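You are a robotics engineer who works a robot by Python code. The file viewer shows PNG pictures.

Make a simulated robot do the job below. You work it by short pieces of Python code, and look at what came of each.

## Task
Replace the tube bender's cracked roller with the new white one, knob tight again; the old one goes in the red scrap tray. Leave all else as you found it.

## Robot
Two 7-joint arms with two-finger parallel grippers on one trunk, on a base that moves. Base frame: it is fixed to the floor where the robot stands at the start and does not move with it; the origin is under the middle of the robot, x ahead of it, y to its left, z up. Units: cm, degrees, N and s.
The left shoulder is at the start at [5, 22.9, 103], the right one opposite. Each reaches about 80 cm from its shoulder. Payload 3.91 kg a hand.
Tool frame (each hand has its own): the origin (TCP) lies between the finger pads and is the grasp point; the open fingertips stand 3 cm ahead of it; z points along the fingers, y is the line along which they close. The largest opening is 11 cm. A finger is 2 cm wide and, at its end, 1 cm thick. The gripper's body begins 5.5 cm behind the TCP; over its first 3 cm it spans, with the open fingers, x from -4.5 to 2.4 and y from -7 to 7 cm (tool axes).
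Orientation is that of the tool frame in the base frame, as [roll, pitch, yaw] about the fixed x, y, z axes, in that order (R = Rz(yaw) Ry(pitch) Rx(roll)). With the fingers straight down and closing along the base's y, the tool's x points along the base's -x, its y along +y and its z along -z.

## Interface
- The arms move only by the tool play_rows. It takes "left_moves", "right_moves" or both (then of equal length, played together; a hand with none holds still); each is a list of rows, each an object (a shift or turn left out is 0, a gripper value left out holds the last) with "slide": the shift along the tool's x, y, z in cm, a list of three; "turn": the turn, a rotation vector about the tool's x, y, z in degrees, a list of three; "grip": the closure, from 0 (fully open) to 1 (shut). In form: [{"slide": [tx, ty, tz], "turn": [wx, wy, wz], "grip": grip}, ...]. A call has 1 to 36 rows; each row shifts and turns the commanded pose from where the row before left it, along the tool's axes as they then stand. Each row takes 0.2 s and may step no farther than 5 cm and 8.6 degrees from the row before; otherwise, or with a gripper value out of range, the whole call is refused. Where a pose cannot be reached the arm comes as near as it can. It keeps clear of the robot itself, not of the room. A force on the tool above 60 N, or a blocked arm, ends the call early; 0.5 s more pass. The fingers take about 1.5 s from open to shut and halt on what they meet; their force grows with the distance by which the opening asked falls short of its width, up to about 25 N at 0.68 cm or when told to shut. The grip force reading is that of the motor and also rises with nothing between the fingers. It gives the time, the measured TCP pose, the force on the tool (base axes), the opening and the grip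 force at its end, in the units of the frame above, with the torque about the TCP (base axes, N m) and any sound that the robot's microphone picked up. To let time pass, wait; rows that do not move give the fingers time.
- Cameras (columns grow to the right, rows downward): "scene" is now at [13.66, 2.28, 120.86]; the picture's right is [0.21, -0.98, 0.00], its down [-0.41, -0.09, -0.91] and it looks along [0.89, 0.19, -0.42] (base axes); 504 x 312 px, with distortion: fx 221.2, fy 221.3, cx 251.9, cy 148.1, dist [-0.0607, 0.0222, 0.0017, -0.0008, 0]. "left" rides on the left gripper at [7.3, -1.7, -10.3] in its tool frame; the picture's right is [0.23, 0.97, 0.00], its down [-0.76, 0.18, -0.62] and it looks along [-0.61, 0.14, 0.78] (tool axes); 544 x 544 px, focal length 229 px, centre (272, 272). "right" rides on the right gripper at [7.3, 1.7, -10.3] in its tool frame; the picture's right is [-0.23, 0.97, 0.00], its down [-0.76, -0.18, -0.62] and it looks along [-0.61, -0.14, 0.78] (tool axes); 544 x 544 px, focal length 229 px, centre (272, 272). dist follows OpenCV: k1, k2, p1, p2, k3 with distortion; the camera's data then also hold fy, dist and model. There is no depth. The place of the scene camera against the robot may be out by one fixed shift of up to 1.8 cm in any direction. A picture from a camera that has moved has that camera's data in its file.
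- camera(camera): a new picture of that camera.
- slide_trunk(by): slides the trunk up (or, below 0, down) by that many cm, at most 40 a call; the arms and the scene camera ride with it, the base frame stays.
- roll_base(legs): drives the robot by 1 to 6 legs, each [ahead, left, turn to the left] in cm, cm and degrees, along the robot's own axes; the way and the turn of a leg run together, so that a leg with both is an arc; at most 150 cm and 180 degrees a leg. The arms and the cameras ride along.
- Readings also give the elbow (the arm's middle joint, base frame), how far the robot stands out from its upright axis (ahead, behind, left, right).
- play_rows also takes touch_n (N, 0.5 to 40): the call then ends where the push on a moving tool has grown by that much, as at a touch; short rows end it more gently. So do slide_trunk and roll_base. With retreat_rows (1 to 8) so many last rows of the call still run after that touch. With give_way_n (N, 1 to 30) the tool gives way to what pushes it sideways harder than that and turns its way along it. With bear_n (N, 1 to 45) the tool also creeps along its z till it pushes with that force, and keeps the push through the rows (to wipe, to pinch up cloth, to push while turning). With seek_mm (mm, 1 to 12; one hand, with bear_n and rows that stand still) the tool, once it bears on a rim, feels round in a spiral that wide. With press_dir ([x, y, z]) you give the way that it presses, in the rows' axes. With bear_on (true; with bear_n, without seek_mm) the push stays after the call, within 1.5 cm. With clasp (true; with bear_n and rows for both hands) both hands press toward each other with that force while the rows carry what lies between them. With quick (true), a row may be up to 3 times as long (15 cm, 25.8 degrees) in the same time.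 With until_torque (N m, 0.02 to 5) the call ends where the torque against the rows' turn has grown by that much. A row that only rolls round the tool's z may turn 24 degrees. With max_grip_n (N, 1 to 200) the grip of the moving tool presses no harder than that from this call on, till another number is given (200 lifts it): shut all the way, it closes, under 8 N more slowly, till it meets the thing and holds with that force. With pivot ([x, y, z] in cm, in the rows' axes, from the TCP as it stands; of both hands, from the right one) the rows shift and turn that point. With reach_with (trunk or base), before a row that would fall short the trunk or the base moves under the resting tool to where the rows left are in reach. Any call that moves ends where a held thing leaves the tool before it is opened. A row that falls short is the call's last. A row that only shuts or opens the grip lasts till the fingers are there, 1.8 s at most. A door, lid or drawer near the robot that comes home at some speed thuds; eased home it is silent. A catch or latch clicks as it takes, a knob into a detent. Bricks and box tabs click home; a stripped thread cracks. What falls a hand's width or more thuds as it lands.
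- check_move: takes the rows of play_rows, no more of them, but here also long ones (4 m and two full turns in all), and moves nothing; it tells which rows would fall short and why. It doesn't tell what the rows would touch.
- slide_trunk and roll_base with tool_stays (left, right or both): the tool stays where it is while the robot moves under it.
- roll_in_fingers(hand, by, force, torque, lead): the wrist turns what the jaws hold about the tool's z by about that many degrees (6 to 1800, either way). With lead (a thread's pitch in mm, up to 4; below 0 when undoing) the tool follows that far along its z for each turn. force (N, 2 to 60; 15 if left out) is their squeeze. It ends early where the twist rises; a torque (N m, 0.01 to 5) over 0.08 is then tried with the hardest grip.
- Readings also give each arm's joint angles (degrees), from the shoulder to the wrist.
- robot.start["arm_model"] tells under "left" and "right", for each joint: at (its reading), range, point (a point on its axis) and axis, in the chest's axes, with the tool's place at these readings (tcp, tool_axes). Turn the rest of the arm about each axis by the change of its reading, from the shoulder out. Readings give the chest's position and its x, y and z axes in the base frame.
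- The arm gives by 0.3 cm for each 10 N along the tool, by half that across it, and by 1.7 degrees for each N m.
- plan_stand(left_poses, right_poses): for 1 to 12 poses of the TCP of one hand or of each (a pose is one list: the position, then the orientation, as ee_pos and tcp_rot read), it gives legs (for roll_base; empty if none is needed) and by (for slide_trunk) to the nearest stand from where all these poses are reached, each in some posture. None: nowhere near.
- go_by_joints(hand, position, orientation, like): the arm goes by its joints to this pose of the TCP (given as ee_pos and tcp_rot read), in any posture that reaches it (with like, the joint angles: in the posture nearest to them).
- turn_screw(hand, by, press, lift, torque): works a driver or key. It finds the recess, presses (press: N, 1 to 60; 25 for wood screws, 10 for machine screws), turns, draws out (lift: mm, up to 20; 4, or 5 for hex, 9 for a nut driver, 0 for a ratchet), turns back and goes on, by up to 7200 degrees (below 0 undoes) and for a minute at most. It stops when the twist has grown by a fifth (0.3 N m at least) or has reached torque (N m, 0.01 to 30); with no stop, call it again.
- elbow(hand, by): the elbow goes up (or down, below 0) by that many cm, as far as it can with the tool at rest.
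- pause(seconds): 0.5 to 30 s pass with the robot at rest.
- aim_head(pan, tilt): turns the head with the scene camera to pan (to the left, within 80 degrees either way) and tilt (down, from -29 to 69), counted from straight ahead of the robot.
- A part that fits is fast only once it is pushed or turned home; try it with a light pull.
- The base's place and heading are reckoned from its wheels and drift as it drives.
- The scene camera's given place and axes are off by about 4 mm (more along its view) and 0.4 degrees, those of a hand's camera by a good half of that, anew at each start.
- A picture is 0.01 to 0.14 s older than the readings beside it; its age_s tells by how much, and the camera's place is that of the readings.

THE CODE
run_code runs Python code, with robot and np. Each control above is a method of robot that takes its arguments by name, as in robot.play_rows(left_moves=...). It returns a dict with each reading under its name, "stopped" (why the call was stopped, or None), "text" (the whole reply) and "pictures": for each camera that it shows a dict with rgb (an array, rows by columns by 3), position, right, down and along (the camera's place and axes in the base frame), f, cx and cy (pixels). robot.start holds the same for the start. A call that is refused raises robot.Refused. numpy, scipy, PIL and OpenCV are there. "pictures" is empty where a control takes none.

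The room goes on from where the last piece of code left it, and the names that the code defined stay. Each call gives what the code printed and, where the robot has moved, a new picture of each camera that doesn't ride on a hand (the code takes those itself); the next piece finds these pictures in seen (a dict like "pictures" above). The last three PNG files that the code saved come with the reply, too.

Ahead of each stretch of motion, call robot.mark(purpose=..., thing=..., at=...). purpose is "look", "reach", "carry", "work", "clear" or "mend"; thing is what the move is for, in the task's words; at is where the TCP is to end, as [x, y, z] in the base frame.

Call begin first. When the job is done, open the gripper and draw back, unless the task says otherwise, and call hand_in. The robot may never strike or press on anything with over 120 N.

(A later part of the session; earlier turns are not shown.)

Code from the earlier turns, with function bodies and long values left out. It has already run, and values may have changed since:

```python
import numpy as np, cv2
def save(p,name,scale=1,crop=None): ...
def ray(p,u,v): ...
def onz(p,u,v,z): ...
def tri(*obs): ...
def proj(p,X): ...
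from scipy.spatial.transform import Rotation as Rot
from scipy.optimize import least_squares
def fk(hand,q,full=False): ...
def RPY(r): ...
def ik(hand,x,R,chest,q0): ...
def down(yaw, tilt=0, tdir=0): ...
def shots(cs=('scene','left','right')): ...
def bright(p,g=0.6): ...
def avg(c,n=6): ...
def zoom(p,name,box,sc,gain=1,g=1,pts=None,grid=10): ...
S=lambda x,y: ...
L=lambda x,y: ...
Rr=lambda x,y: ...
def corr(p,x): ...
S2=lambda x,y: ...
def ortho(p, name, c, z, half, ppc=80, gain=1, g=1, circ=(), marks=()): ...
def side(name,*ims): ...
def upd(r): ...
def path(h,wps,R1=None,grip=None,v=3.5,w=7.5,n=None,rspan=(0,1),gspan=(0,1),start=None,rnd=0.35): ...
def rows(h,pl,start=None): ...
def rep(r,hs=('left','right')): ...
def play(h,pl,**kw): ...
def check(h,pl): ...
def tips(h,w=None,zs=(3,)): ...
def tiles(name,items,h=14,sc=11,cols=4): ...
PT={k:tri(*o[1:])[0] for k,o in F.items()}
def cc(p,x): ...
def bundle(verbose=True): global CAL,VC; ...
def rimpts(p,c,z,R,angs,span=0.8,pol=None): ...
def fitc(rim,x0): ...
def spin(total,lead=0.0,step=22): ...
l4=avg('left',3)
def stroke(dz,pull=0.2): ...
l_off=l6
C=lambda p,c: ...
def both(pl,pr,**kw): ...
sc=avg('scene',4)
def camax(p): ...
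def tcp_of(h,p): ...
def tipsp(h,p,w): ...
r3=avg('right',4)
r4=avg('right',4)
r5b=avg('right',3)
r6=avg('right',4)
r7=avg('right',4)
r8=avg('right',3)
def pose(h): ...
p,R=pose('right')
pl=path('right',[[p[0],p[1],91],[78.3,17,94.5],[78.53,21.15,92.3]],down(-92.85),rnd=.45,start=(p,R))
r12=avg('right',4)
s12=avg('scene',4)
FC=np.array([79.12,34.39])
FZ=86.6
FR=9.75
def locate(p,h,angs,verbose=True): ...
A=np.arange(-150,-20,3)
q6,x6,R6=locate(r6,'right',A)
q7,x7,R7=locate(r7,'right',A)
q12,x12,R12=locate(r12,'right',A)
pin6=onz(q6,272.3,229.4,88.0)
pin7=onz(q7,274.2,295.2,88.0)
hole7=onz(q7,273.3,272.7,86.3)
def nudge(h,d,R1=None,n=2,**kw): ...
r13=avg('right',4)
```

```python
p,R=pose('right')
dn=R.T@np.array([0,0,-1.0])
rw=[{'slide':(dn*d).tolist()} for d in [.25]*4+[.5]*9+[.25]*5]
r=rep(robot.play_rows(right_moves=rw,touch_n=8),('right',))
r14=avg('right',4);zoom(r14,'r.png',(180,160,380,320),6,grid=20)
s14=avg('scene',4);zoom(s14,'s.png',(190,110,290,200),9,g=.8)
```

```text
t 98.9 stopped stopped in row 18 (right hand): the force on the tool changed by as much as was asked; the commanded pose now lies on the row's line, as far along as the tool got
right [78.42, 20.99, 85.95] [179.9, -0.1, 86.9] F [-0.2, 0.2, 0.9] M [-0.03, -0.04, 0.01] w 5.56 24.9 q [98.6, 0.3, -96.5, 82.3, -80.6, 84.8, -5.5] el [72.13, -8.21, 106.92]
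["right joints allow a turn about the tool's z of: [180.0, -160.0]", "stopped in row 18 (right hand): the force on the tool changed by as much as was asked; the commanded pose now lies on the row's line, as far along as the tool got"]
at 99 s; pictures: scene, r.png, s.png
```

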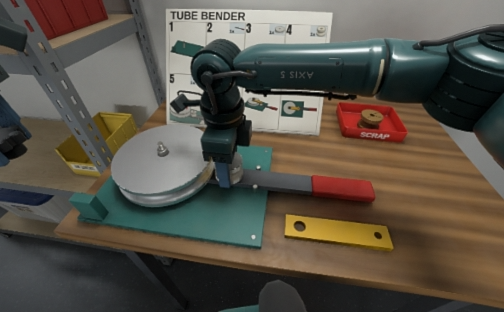

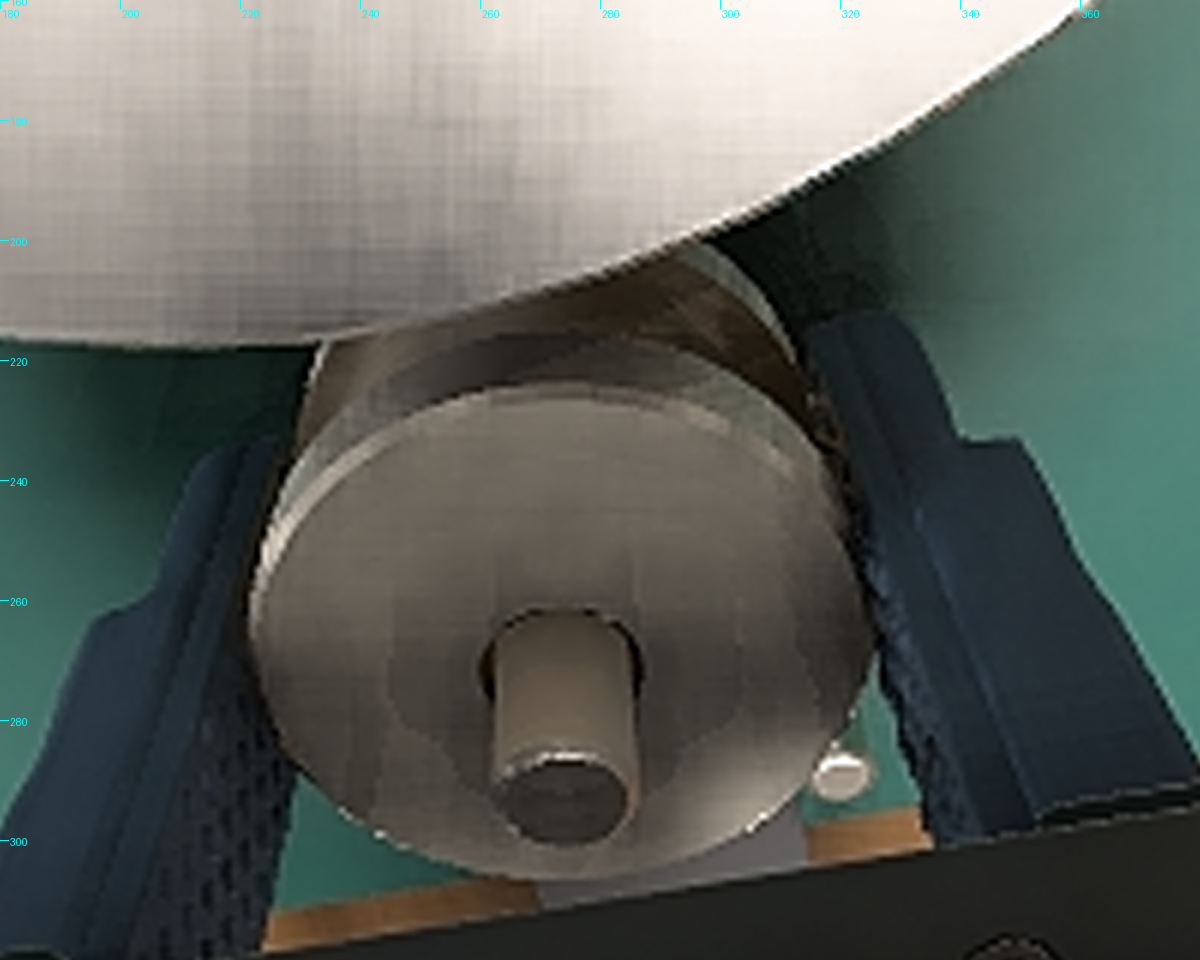

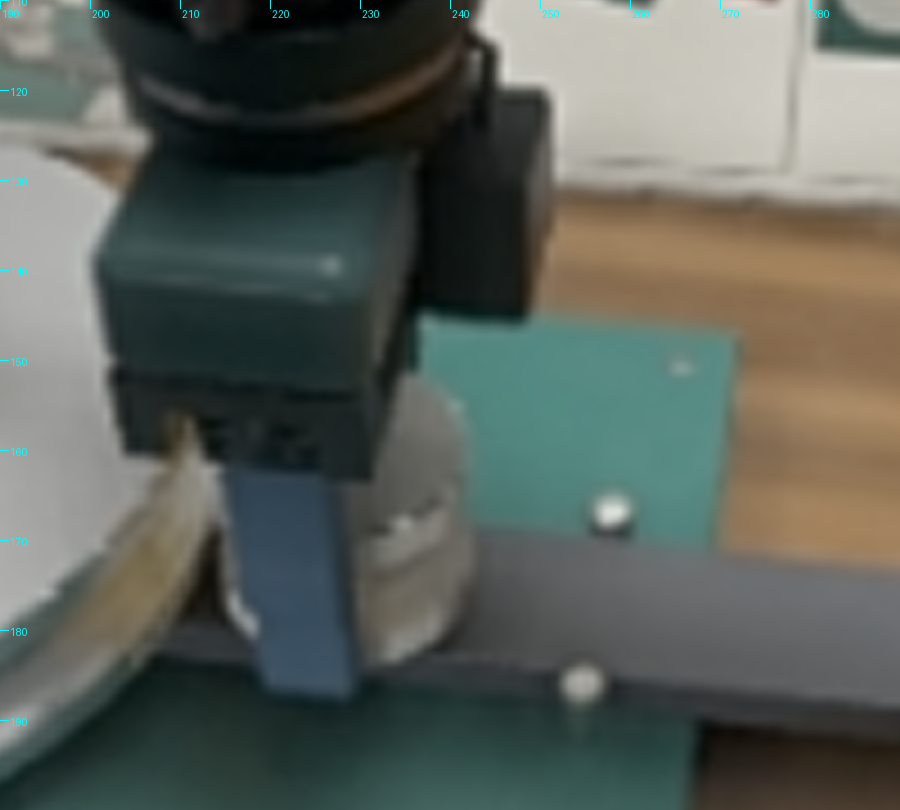

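```python
robot.mark(purpose='clear',thing='new white roller',at=[78.45,21.1,92])
rep(robot.play_rows(right_moves=[{'grip':0.36}]),('right',))
robot.mark(purpose='reach',thing='yellow link',at=[68.57,0.95,83.3])
p,R=pose('right')
pl=path('right',[[p[0],p[1],95],[68.57,0.95,92],[68.57,0.95,86]],down(-92.7),grip=0.42,gspan=(.4,.8),rnd=.3,start=(p,R))
print(len(pl))
play('right',pl)
r15=avg('right',4);print(tcp_of('right',r15)[0],pose('right')[0])
zoom(r15,'r.png',(130,0,420,320),3.5,grid=20)
s15=avg('scene',4);zoom(s15,'s.png',(130,115,270,200),8,g=.8)
zoom(r5b,'q.png',(130,0,420,320),3.5,grid=20)
```

```text
t 99.5 stopped None
right [78.45, 21.03, 85.82] [179.9, -0.1, 86.9] F [0.3, 0.9, 0.3] M [-0.02, 0.0, -0.01] w 7.04 0.0 q [98.6, 0.5, -96.5, 82.5, -80.6, 84.8, -5.5] el [71.85, -8.47, 107.49]
["right joints allow a turn about the tool's z of: [180.0, -160.0]"]
14
t 102.7 stopped None
right [68.52, 0.98, 86.24] [-179.9, -0.1, 87.2] F [0.0, -0.4, -0.2] M [-0.02, 0.0, 0.0] w 6.37 0.0 q [99.1, 41.4, -94.7, 130.1, -83.8, 86.6, 1.3] el [65.91, -28.93, 106.44]
["right joints allow a turn about the tool's z of: [170.0, -170.0]"]
[68.54  0.96 86.  ] [68.53  0.97 86.12]
at 103 s; pictures: scene, r.png, s.png, q.png
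```

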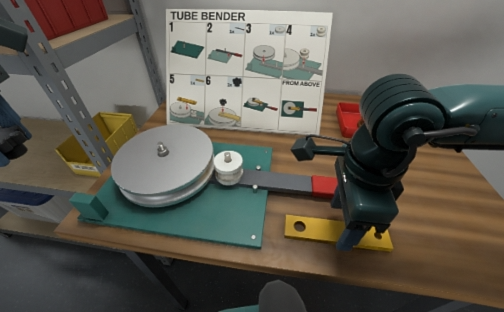

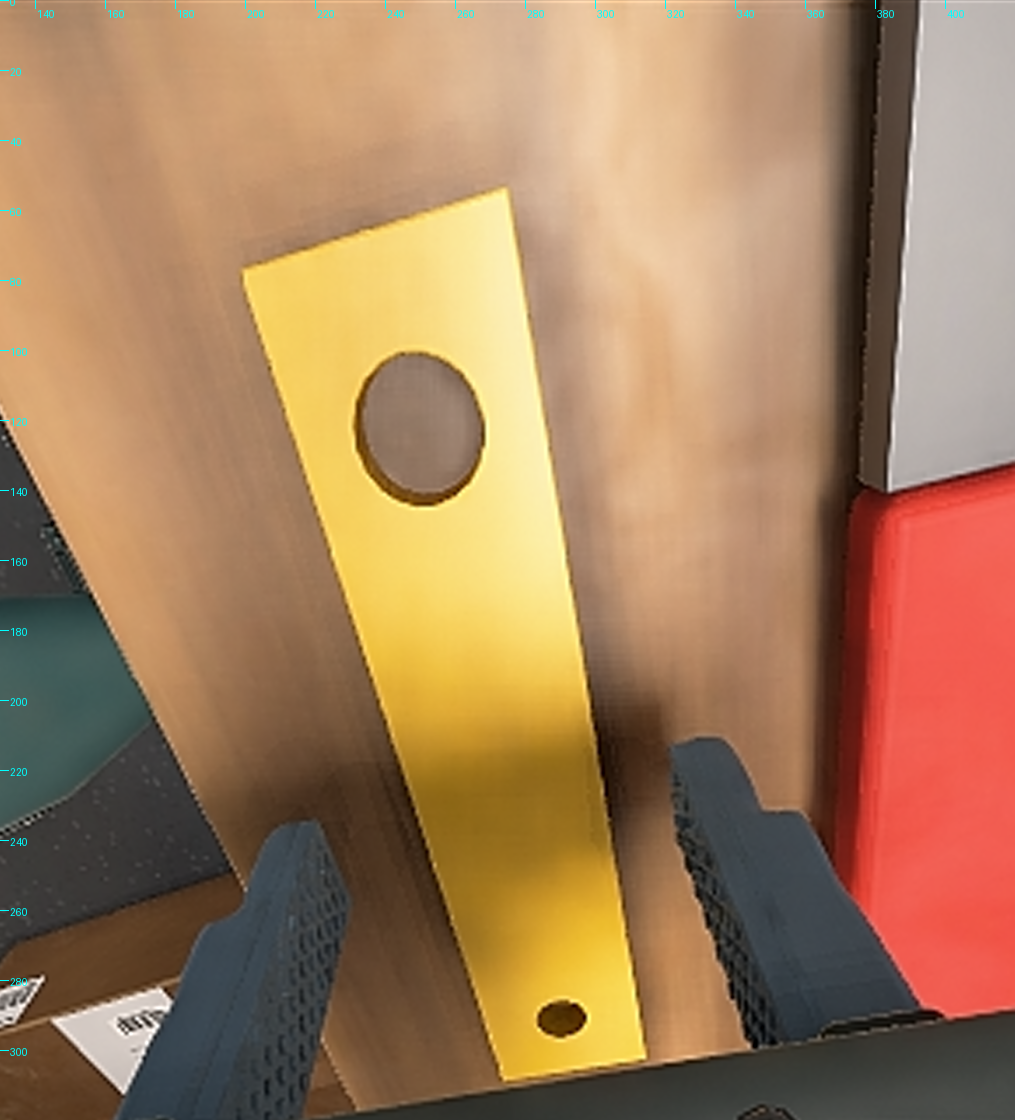

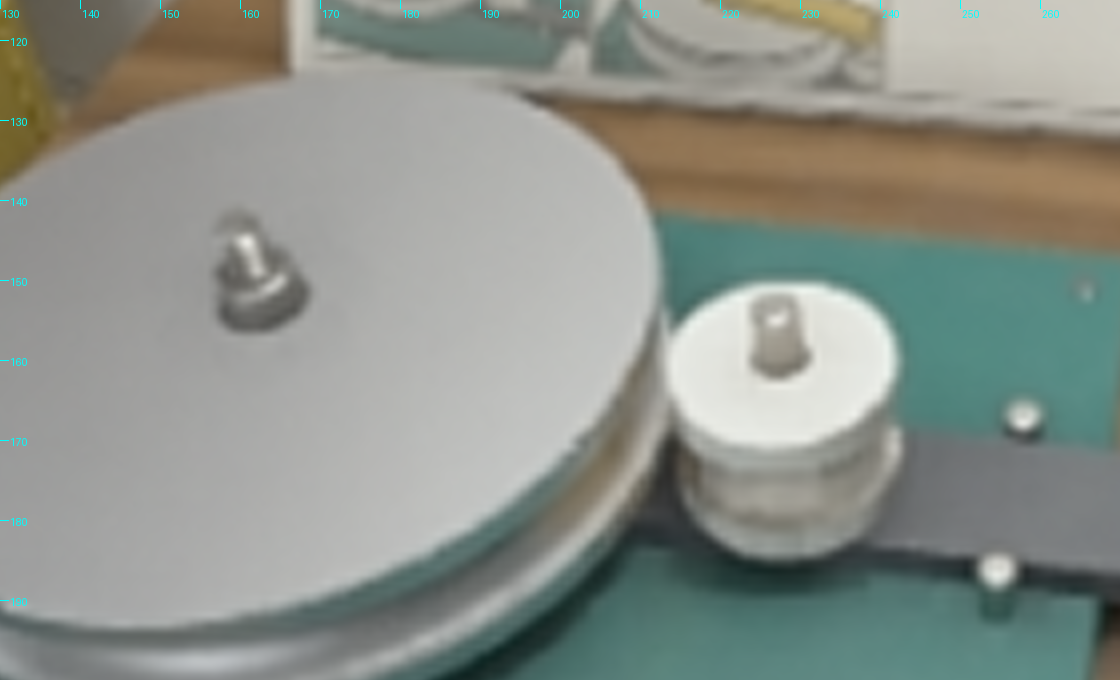

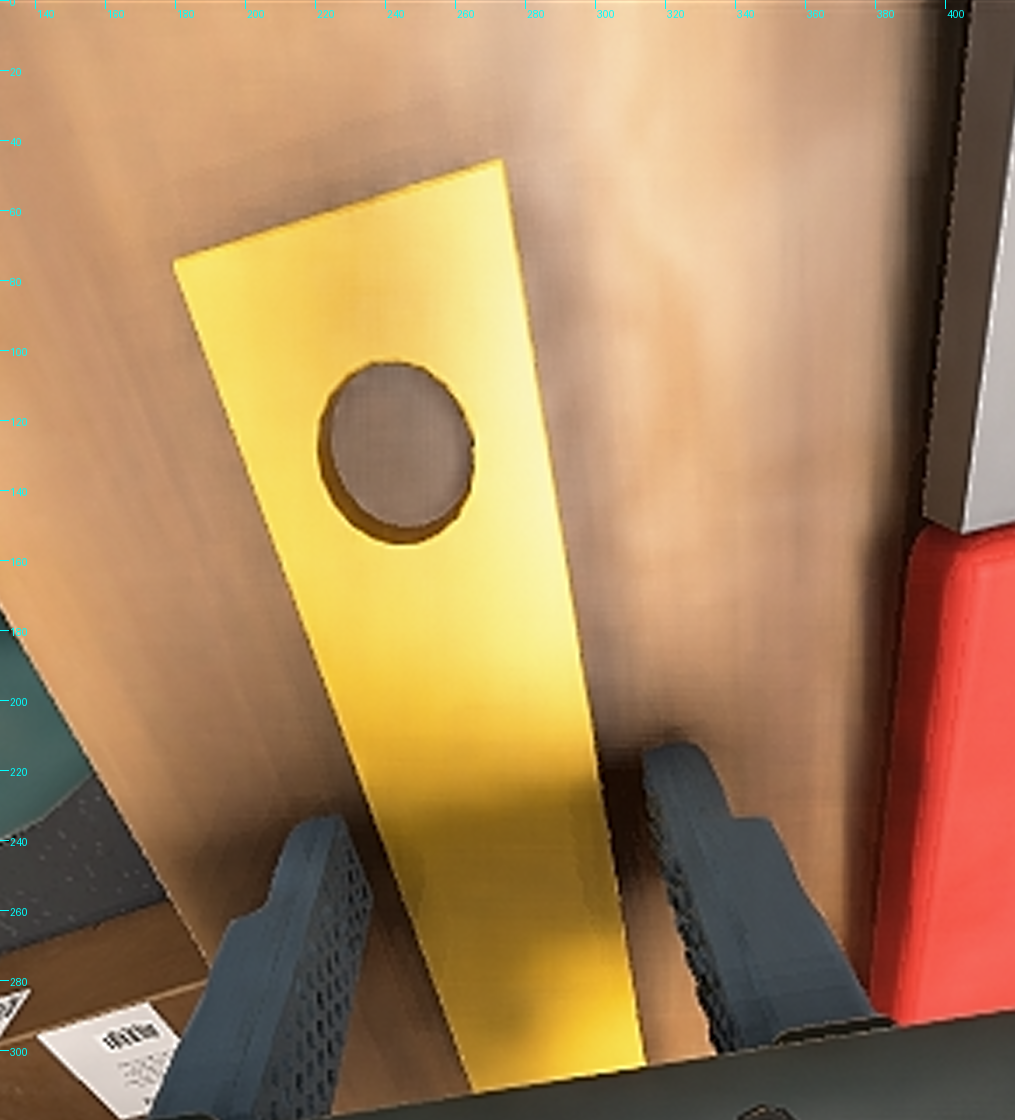

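```python
Z=lambda x,y:(130+x/3.5,y/3.5)
def linkrel(p,pts,z):
    q=C(p,'right');x,R=tcp_of('right',p);X=np.array([onz(q,*Z(*a),z) for a in pts]);return X-x,x
a,xa=linkrel(r15,[(241,269),(509,187),(420,428),(561,1019)],81.0);b,xb=linkrel(r5b,[(173,261),(503,158),(396,452)],81.0)
print(a,xa,b,xb,a[:3]-b,np.linalg.norm(a[0]-a[1]),np.linalg.norm(b[0]-b[1]),np.linalg.norm(a[2]-a[3]))
```

```text
[[-1.42  8.84 -5.  ]
 [ 2.54  8.63 -5.  ]
 [ 0.44  6.31 -5.  ]
 [-0.22 -6.91 -5.  ]] [68.54  0.96 86.  ] [[-1.58  8.85 -2.29]
 [ 2.41  8.65 -2.29]
 [ 0.31  6.33 -2.29]] [68.62  0.97 83.29] [[ 0.16 -0.01 -2.71]
 [ 0.12 -0.02 -2.71]
 [ 0.14 -0.01 -2.71]] 3.9642360875749327 3.99555791264396 13.236892845240742
at 103 s; pictures: none, as the robot has not moved
```

```python
p,R=pose('right')
pl=path('right',[p+[.14,-.02,-2.82]],down(-92.7),grip=0.5,n=3,start=(p,R))
r=rep(robot.play_rows(right_moves=rows('right',pl,start=(p,R))+[{'grip':1.0},{},{}]),('right',))
r16=avg('right',4);print(tcp_of('right',r16)[0])
zoom(r16,'r.png',(130,0,420,320),3.5,grid=20)
```

```text
t 104.7 stopped None
right [68.59, 0.89, 83.32] [-179.9, 0.0, 87.7] F [0.1, -0.6, 0.5] M [0.01, 0.02, 0.02] w 3.96 24.9 q [97.1, 41.2, -98.4, 130.0, -88.1, 83.7, 0.9] el [65.81, -28.98, 105.41]
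["right joints allow a turn about the tool's z of: [170.0, -170.0]"]
[68.74  0.88 83.25]
at 105 s; pictures: scene, r.png
```

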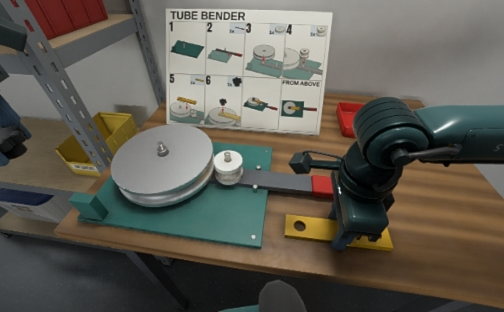

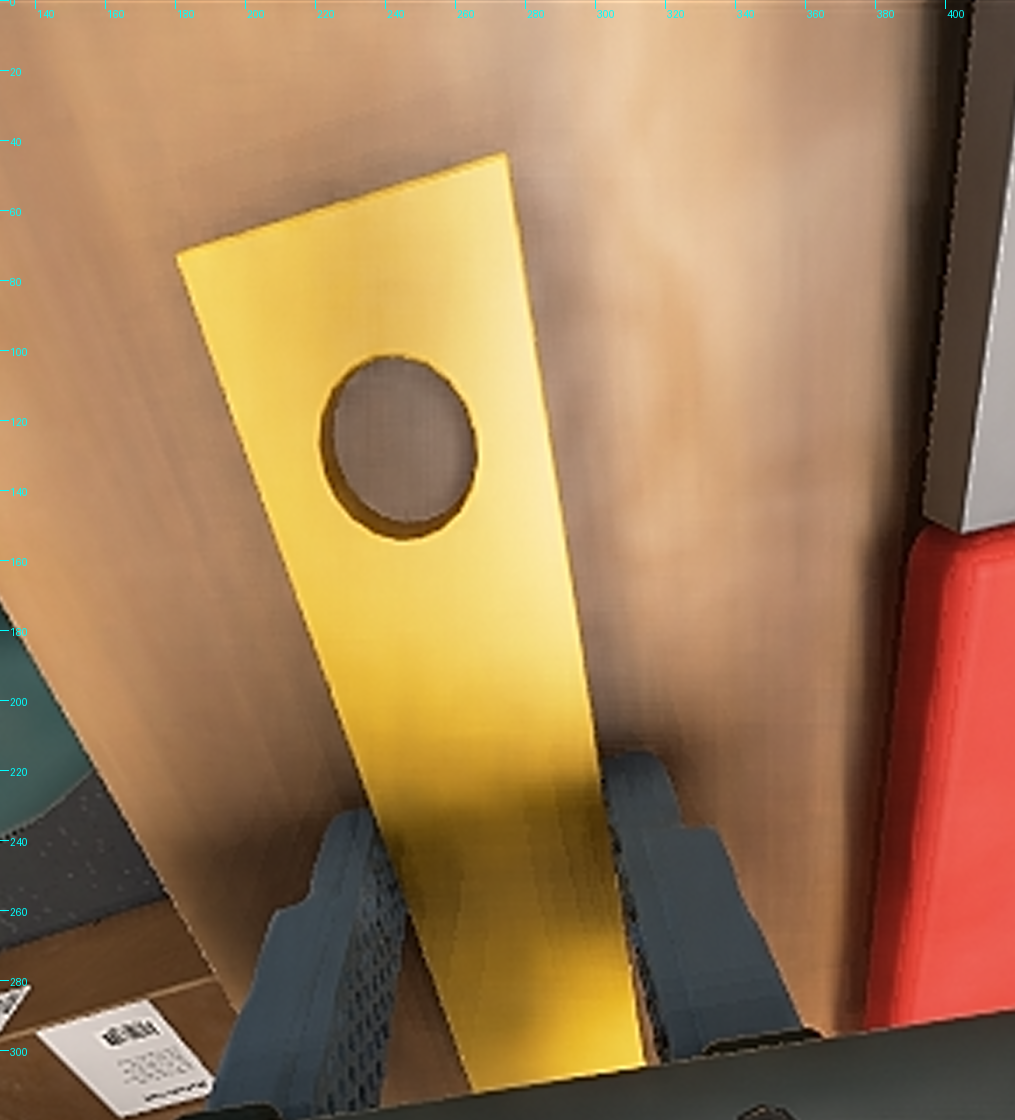

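```python
robot.mark(purpose='carry',thing='yellow link',at=[78.79,28.05,89.9])
p,R=pose('right')
pl=path('right',[[p[0],p[1],94.5],[78.5,25,95],[78.75,27.95,93.1]],down(-92.6),rnd=.45,start=(p,R))
print(len(pl));check('right',pl)
play('right',pl)
r17=avg('right',4);print(tcp_of('right',r17)[0],pose('right')[0])
zoom(r17,'r.png',(130,0,420,320),3.5,grid=20)
s17=avg('scene',4);zoom(s17,'s.png',(130,115,270,200),8,g=.8)
```

```text
15
every row is in reach
t 108.1 stopped None
right [78.88, 28.12, 92.96] [180.0, 0.2, 87.2] F [0.7, -0.1, -6.1] M [0.01, -0.03, -0.01] w 3.96 24.6 q [103.8, -13.9, -90.8, 62.3, -76.3, 92.8, -10.5] el [70.11, -0.91, 110.29]
["right joints allow a turn about the tool's z of: [190.0, -160.0]"]
[78.96 28.19 92.92] [78.92 28.15 92.94]
at 108 s; pictures: scene, r.png, s.png
```

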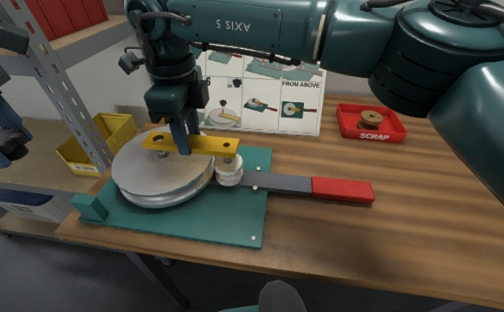

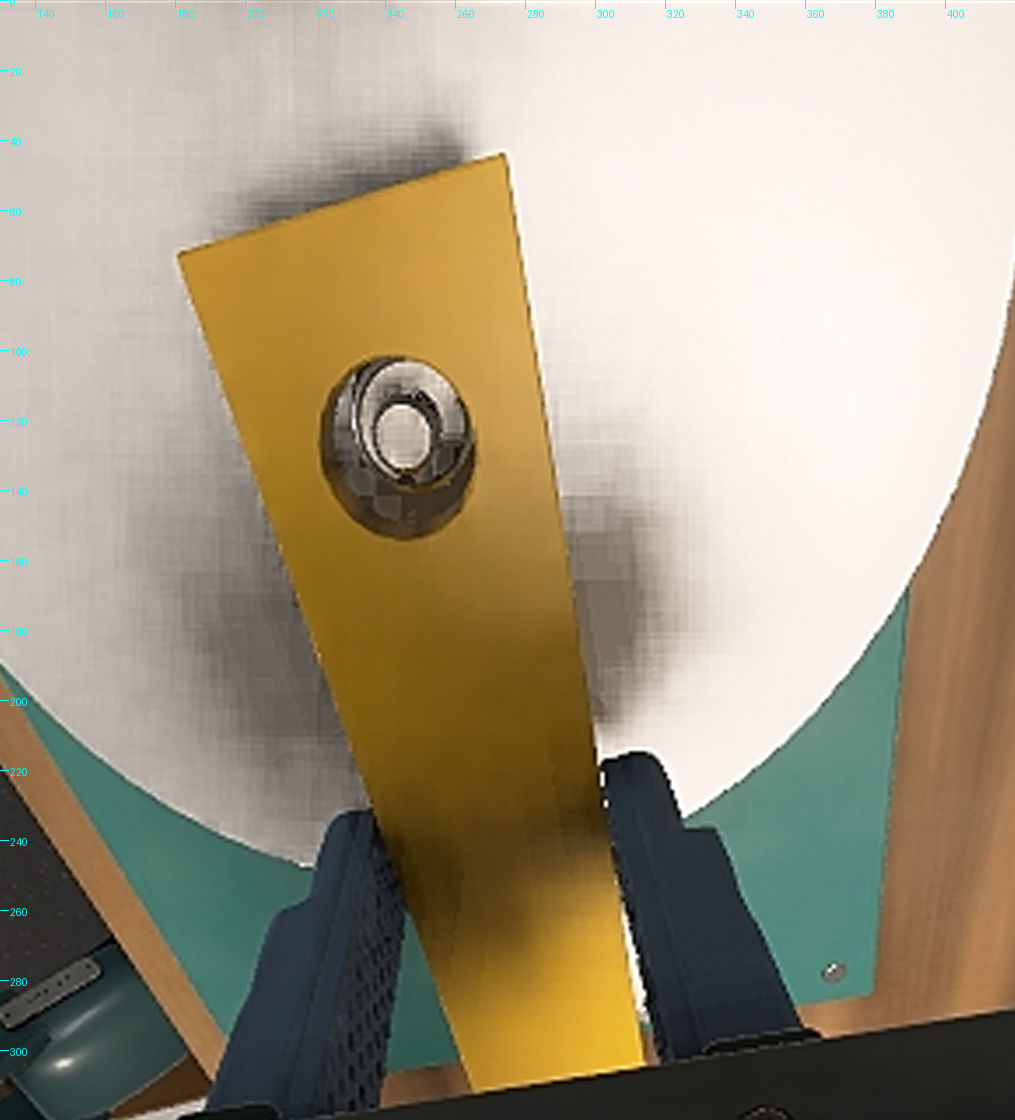

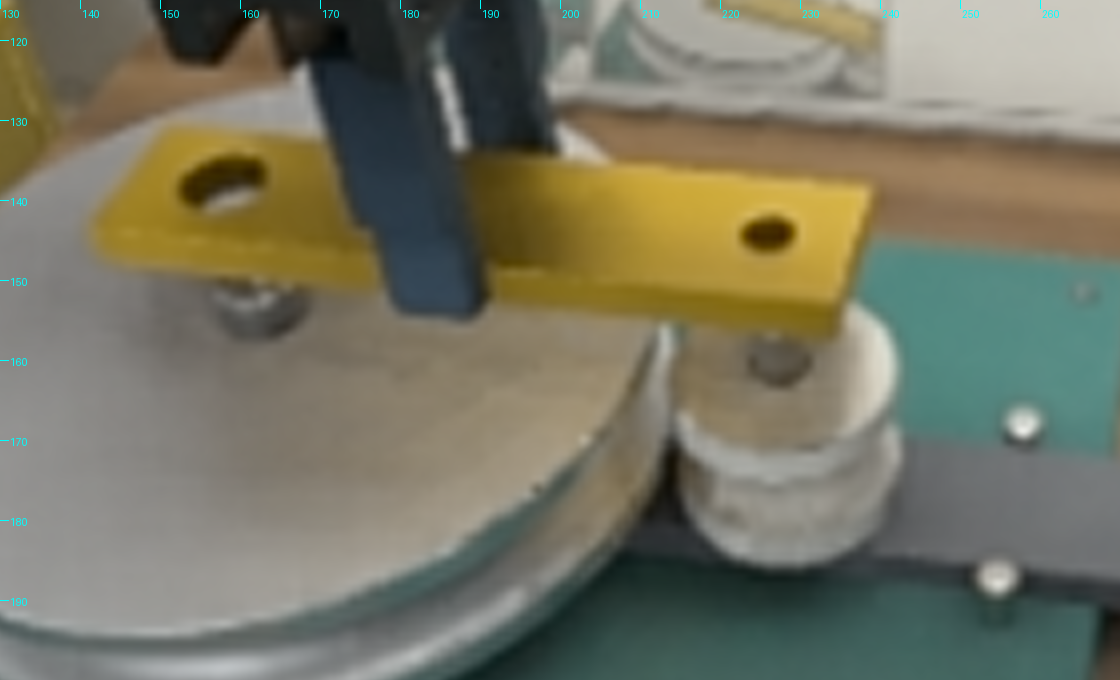

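```python
def linkstate(p,post,hole,c1,c2,e1,e2,bolt=None,ztcp=None):
    q=C(p,'right');x,R=tcp_of('right',p)
    if ztcp is not None: q['position']=q['position']+[0,0,ztcp-x[2]];x=x.copy();x[2]=ztcp
    def onlink(a):
        o,d=ray(q,*Z(*a));n=R[:,2];return o+d*((x+2.29*n-o)@n)/(d@n)
    Po=onz(q,*Z(*post),89.12);H=onlink(hole)
    ax=(onlink(c1)-onlink(e1))+(onlink(c2)-onlink(e2));ax/=np.linalg.norm(ax)
    print('tcp',x,'post',Po,'hole-post',H-Po,'heading',round(np.degrees(np.arctan2(-ax[0],ax[1])),2),'slope',round(np.degrees(ax[2]),2),'smallhole-post',H-13.24*ax-Po, '' if bolt is None else onz(q,*Z(*bolt),81.05)-Po)
linkstate(r3,(387,474),(396.5,451.5),(174,259),(503,157),(473,1091),(646,1067))
linkstate(r4,(408,430),(396.5,451.5),(174,259),(503,157),(473,1091),(646,1067),(816,948))
linkstate(r17,(402,436),(398,448),(177,255),(506,153),(472,1091),(644,1067),(833,971))
# has the lever's pin moved since the link came off?
for p_,u in[(sc,(226.8,153.3)),(s15,(130+775/8,115+310/8))]:
    c_=C(p_,'scene');print(onz(c_,*u,88.0))
side('k.png',ortho(C(sc,'scene'),None,(78.5,19),88,5,ppc=60),ortho(C(s15,'scene'),None,(78.5,19),88,5,ppc=60))
```

```text
tcp [78.78 28.13 89.92] post [79.12 34.39 89.12] hole-post [-0.01  0.06 -1.5 ] heading -2.84 slope -0.08 smallhole-post [ -0.66 -13.16  -1.48] 
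tcp [78.91 28.17 94.64] post [79.1  34.47 89.12] hole-post [0.13 0.03 3.23] heading -2.77 slope -0.04 smallhole-post [ -0.51 -13.19   3.24] [  8.51 -20.29  -8.07]
tcp [78.96 28.19 92.92] post [79.24 34.55 89.12] hole-post [ 0.08 -0.01  1.49] heading -3.17 slope -0.13 smallhole-post [ -0.65 -13.23   1.52] [  8.46 -20.09  -8.07]
[78.46 21.19 88.  ]
[78.47 21.19 88.  ]
at 108 s; pictures: k.png
```

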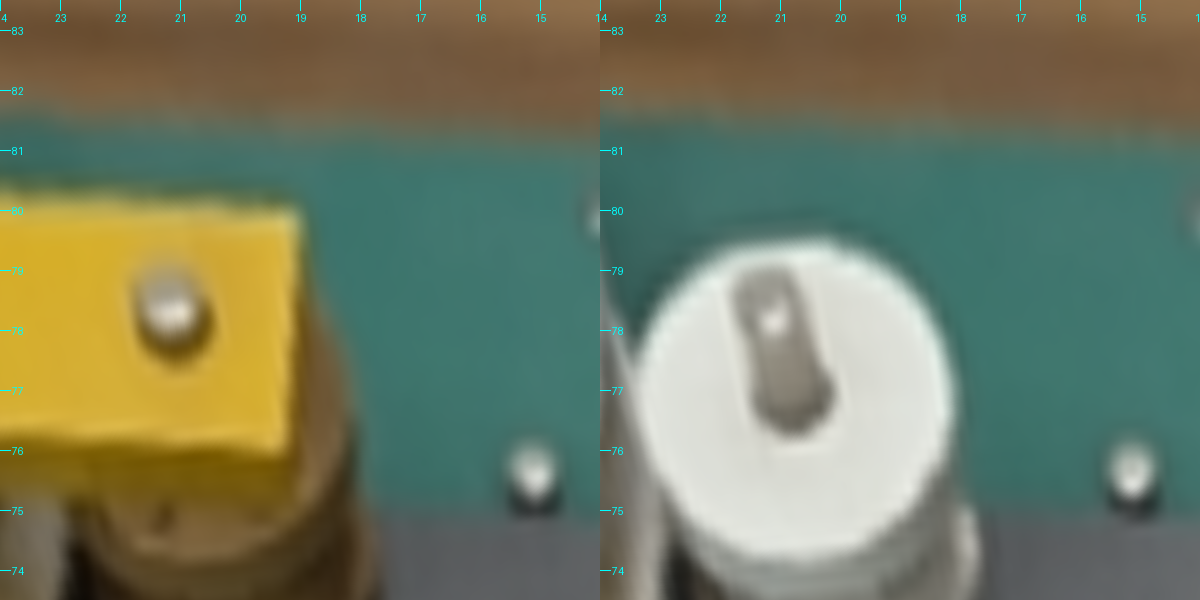

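```python
p,R=pose('right')
dn=R.T@np.array([0,0,-1.0])
rw=[{'slide':(R.T@np.array([-0.025,0.015,-.45])).tolist(),'turn':[0,0,-0.15]}]*2+[{'slide':(dn*d).tolist()} for d in [.3]*9]
r=rep(robot.play_rows(right_moves=rw,touch_n=8),('right',))
r18=avg('right',4);print(tcp_of('right',r18)[0])
zoom(r18,'r.png',(130,0,420,320),3.5,grid=20)
s18=avg('scene',4);zoom(s18,'s.png',(130,115,270,200),8,g=.8)
```

```text
t 111.0 stopped stopped in row 11 (right hand): the force on the tool changed by as much as was asked; the commanded pose now lies on the row's line, as far along as the tool got
right [78.8, 28.11, 89.91] [-179.9, 0.0, 87.1] F [-0.6, 0.2, -5.4] M [0.13, 0.03, 0.05] w 3.96 24.8 q [100.9, -13.5, -92.9, 64.1, -78.0, 89.8, -9.6] el [70.56, -1.0, 108.81]
["right joints allow a turn about the tool's z of: [190.0, -160.0]", "stopped in row 11 (right hand): the force on the tool changed by as much as was asked; the commanded pose now lies on the row's line, as far along as the tool got"]
[78.89 28.12 89.86]
at 111 s; pictures: scene, r.png, s.png
```

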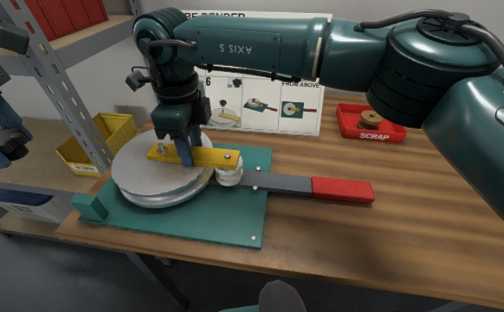

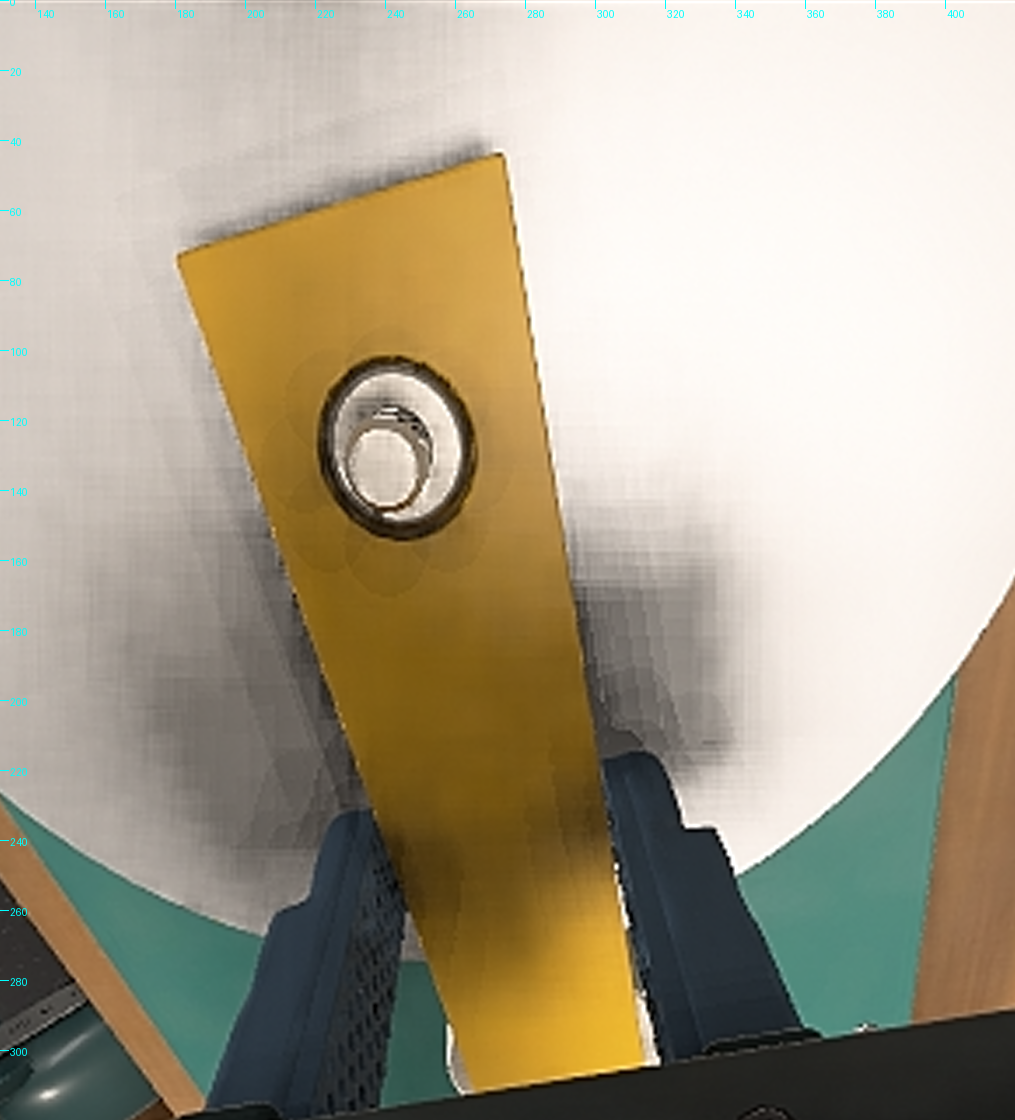

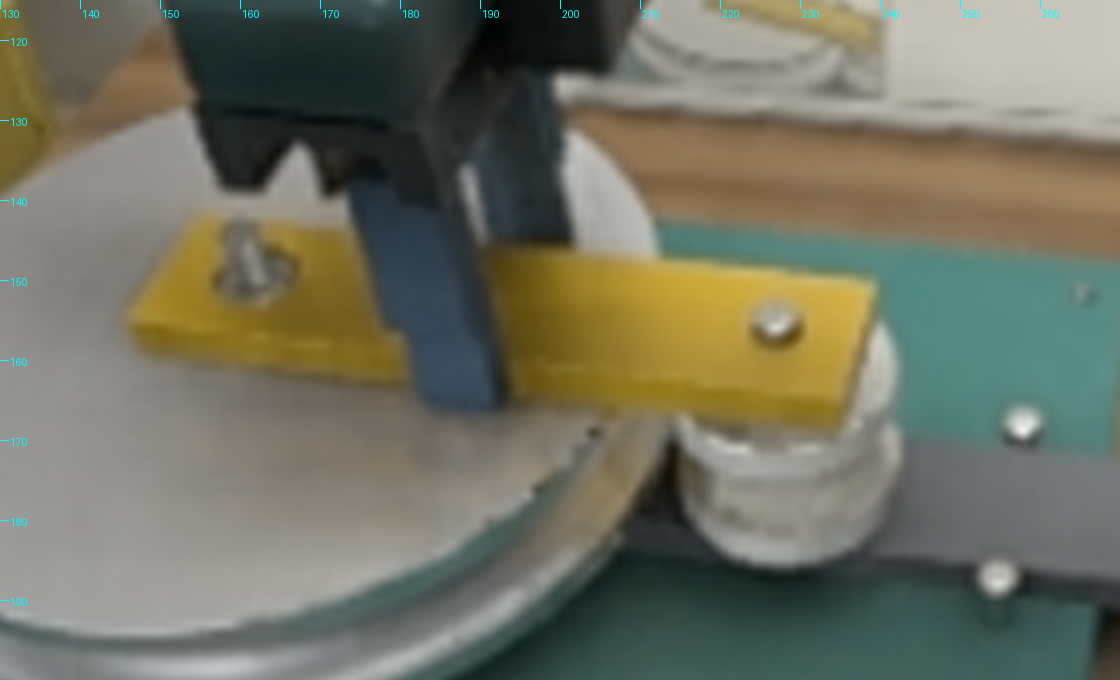

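```python
robot.mark(purpose='clear',thing='yellow link',at=[73,0,98])
rep(robot.play_rows(right_moves=[{'grip':0.45}]),('right',))
p,R=pose('right')
play('right',path('right',[[p[0],p[1],97],[73,0,98]],grip=0.0,gspan=(.3,1),rnd=.45,start=(p,R)))
s19=avg('scene',4);zoom(s19,'s.png',(130,115,270,200),8,g=.8)
robot.mark(purpose='carry',thing='knob',at=[79.1,34.4,92.0])
upd(robot.check_move(left_moves=[{}])) if False else None
p,R=pose('left');print(p)
pl=path('left',[[78.5,35.2,98],[79.1,34.4,93.6]],down(107.6),rnd=.45,start=(p,R))
play('left',pl)
l20=avg('left',5);print(tcp_of('left',l20)[0],pose('left')[0])
zoom(l20,'l.png',(170,170,380,320),6,gain=4,g=.7)
s20=avg('scene',4);zoom(s20,'t.png',(120,100,220,175),10,g=.7)
```

```text
t 111.8 stopped None
right [78.89, 27.86, 89.96] [-179.9, 0.0, 87.1] F [0.5, -0.2, 0.8] M [-0.01, 0.04, 0.06] w 6.07 0.1 q [100.9, -13.3, -92.9, 64.3, -78.0, 89.8, -9.6] el [70.56, -1.0, 108.81]
["right joints allow a turn about the tool's z of: [190.0, -160.0]"]
t 114.9 stopped None
right [72.99, -0.08, 98.17] [-180.0, -0.1, 87.2] F [-0.3, 0.3, -0.1] M [0.0, -0.02, 0.0] w 10.99 0.0 q [108.0, 40.0, -83.4, 115.3, -69.4, 100.1, -9.0] el [65.05, -28.23, 111.08]
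["right joints allow a turn about the tool's z of: [210.0, -160.0]"]
[67.99 50.1  99.15]
t 117.1 stopped None
left [79.09, 34.34, 93.36] [-179.8, 0.2, -72.4] F [0.5, 0.1, -1.0] M [0.03, 0.02, 0.01] w 4.59 24.5 q [-40.0, 141.5, 42.2, 107.9, 123.4, -70.6, 154.4] el [58.49, 53.98, 121.15]
["left joints allow a turn about the tool's z of: [330.0, -20.0]"]
[78.98 34.24 93.48] [79.03 34.29 93.42]
at 117 s; pictures: scene, s.png, l.png, t.png
```

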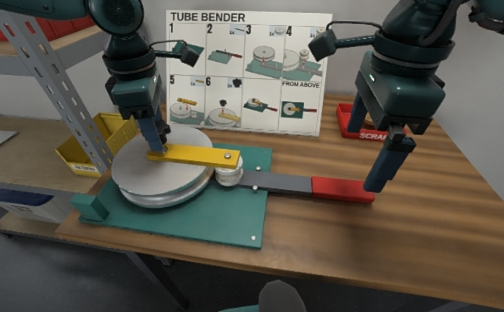

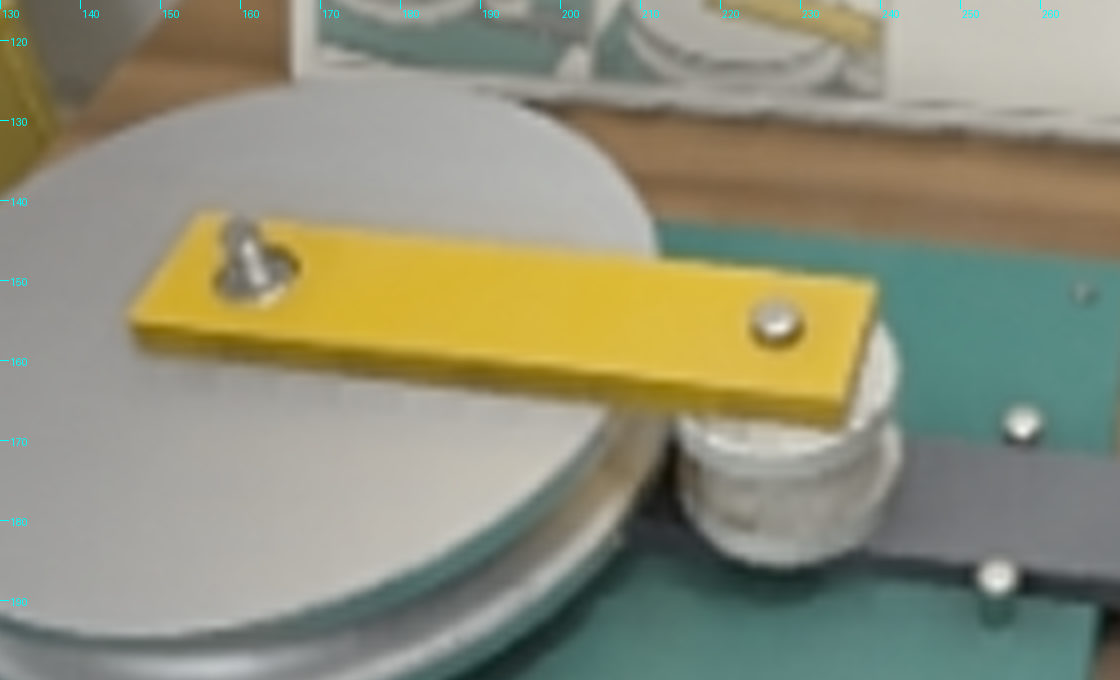

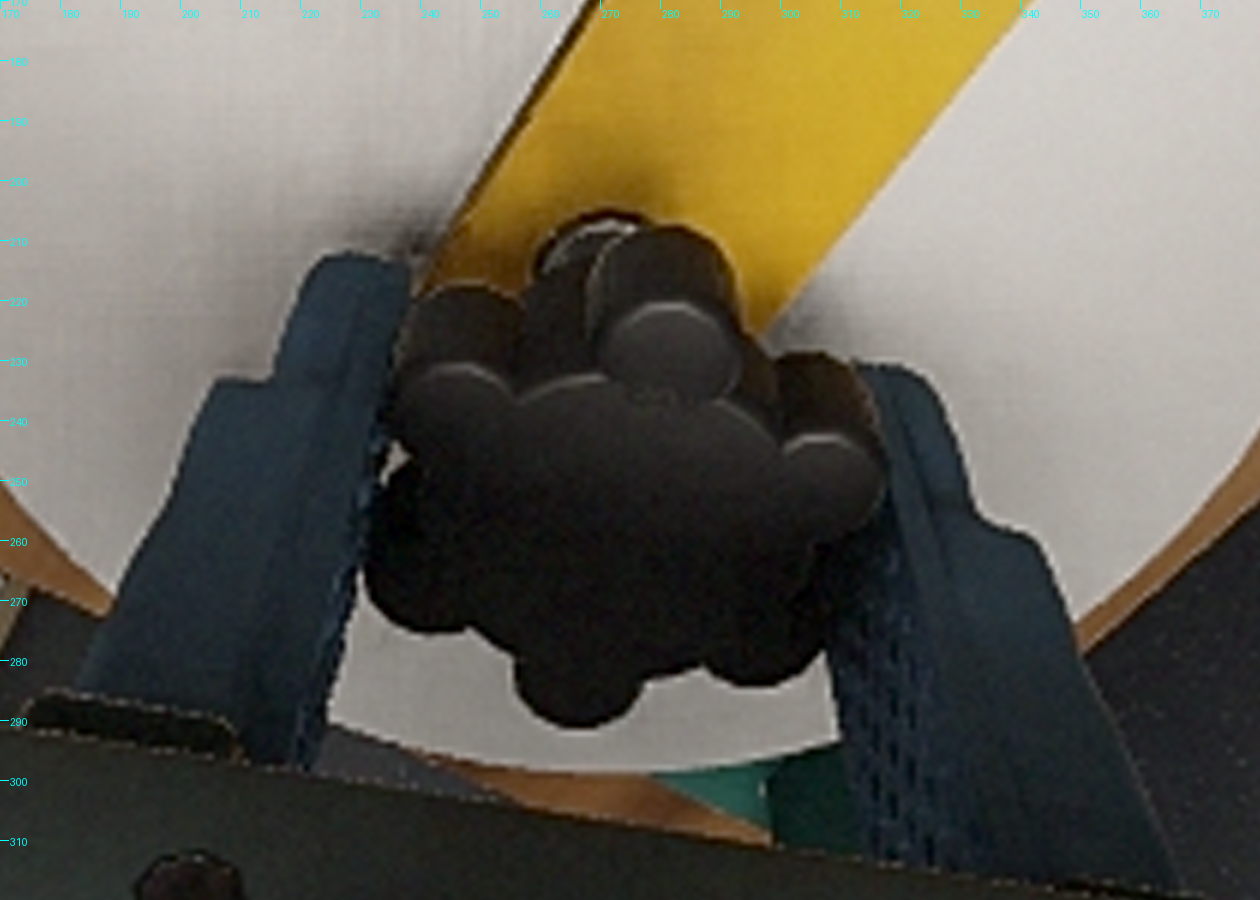

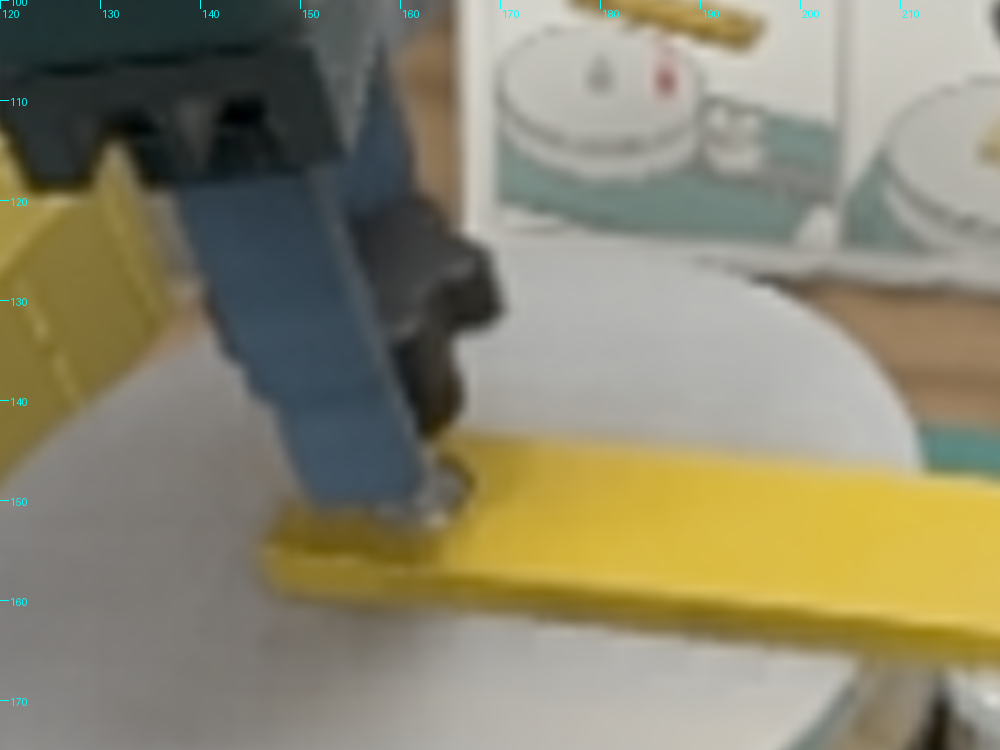

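```python
AL=np.r_[np.arange(-70,55,3),np.arange(150,245,3)]
_,xo,Ro=locate(l_off,'left',AL);_,xn,Rn=locate(l20,'left',AL);_,x4,_=locate(l4,'left',AL)
print(xo-xn,Rot.from_matrix(Rn.T@Ro).as_rotvec(degrees=True))
```

```text
shift [ 0.08 -0.01  0.2 ] n 74 res 0.013701680165488561 tcp [79.07 34.4  92.42]
shift [0.16 0.   0.1 ] n 74 res 0.009537613346151552 tcp [79.13 34.24 93.58]
shift [-0.   -0.06  0.06] n 74 res 0.008455852505546702 tcp [79.11 34.51 91.44]
[-0.07  0.15 -1.17] [ 0.02 -0.04  0.06]
at 117 s; pictures: none, as the robot has not moved
```

```python
p,R=pose('left')
dn=R.T@np.array([0,0,-1.0])
rw=[{'slide':(R.T@np.array([-0.025,0.08,-.25])).tolist()}]*2+[{'slide':(dn*.2).tolist()}]*8
r=rep(robot.play_rows(left_moves=rw,touch_n=5),('left',))
l21=avg('left',5);_,x21,_=locate(l21,'left',AL)
zoom(l21,'l.png',(170,170,380,320),6,gain=4,g=.7)
s21=avg('scene',4);zoom(s21,'t.png',(120,100,220,175),10,g=.7)
```

```text
t 119.7 stopped stopped in row 10 (left hand): the force on the tool changed by as much as was asked; the commanded pose now lies on the row's line, as far along as the tool got
left [79.12, 34.39, 91.95] [-179.8, 0.1, -72.4] F [1.8, -0.1, -0.5] M [-0.02, 0.0, 0.05] w 4.59 24.5 q [-41.2, 141.5, 41.1, 108.7, 122.0, -68.4, 154.9] el [58.7, 54.23, 120.89]
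["left joints allow a turn about the tool's z of: [330.0, -20.0]", "stopped in row 10 (left hand): the force on the tool changed by as much as was asked; the commanded pose now lies on the row's line, as far along as the tool got"]
shift [ 0.1  -0.01  0.18] n 74 res 0.009017343108817855 tcp [79.13 34.4  92.08]
at 120 s; pictures: scene, l.png, t.png
```

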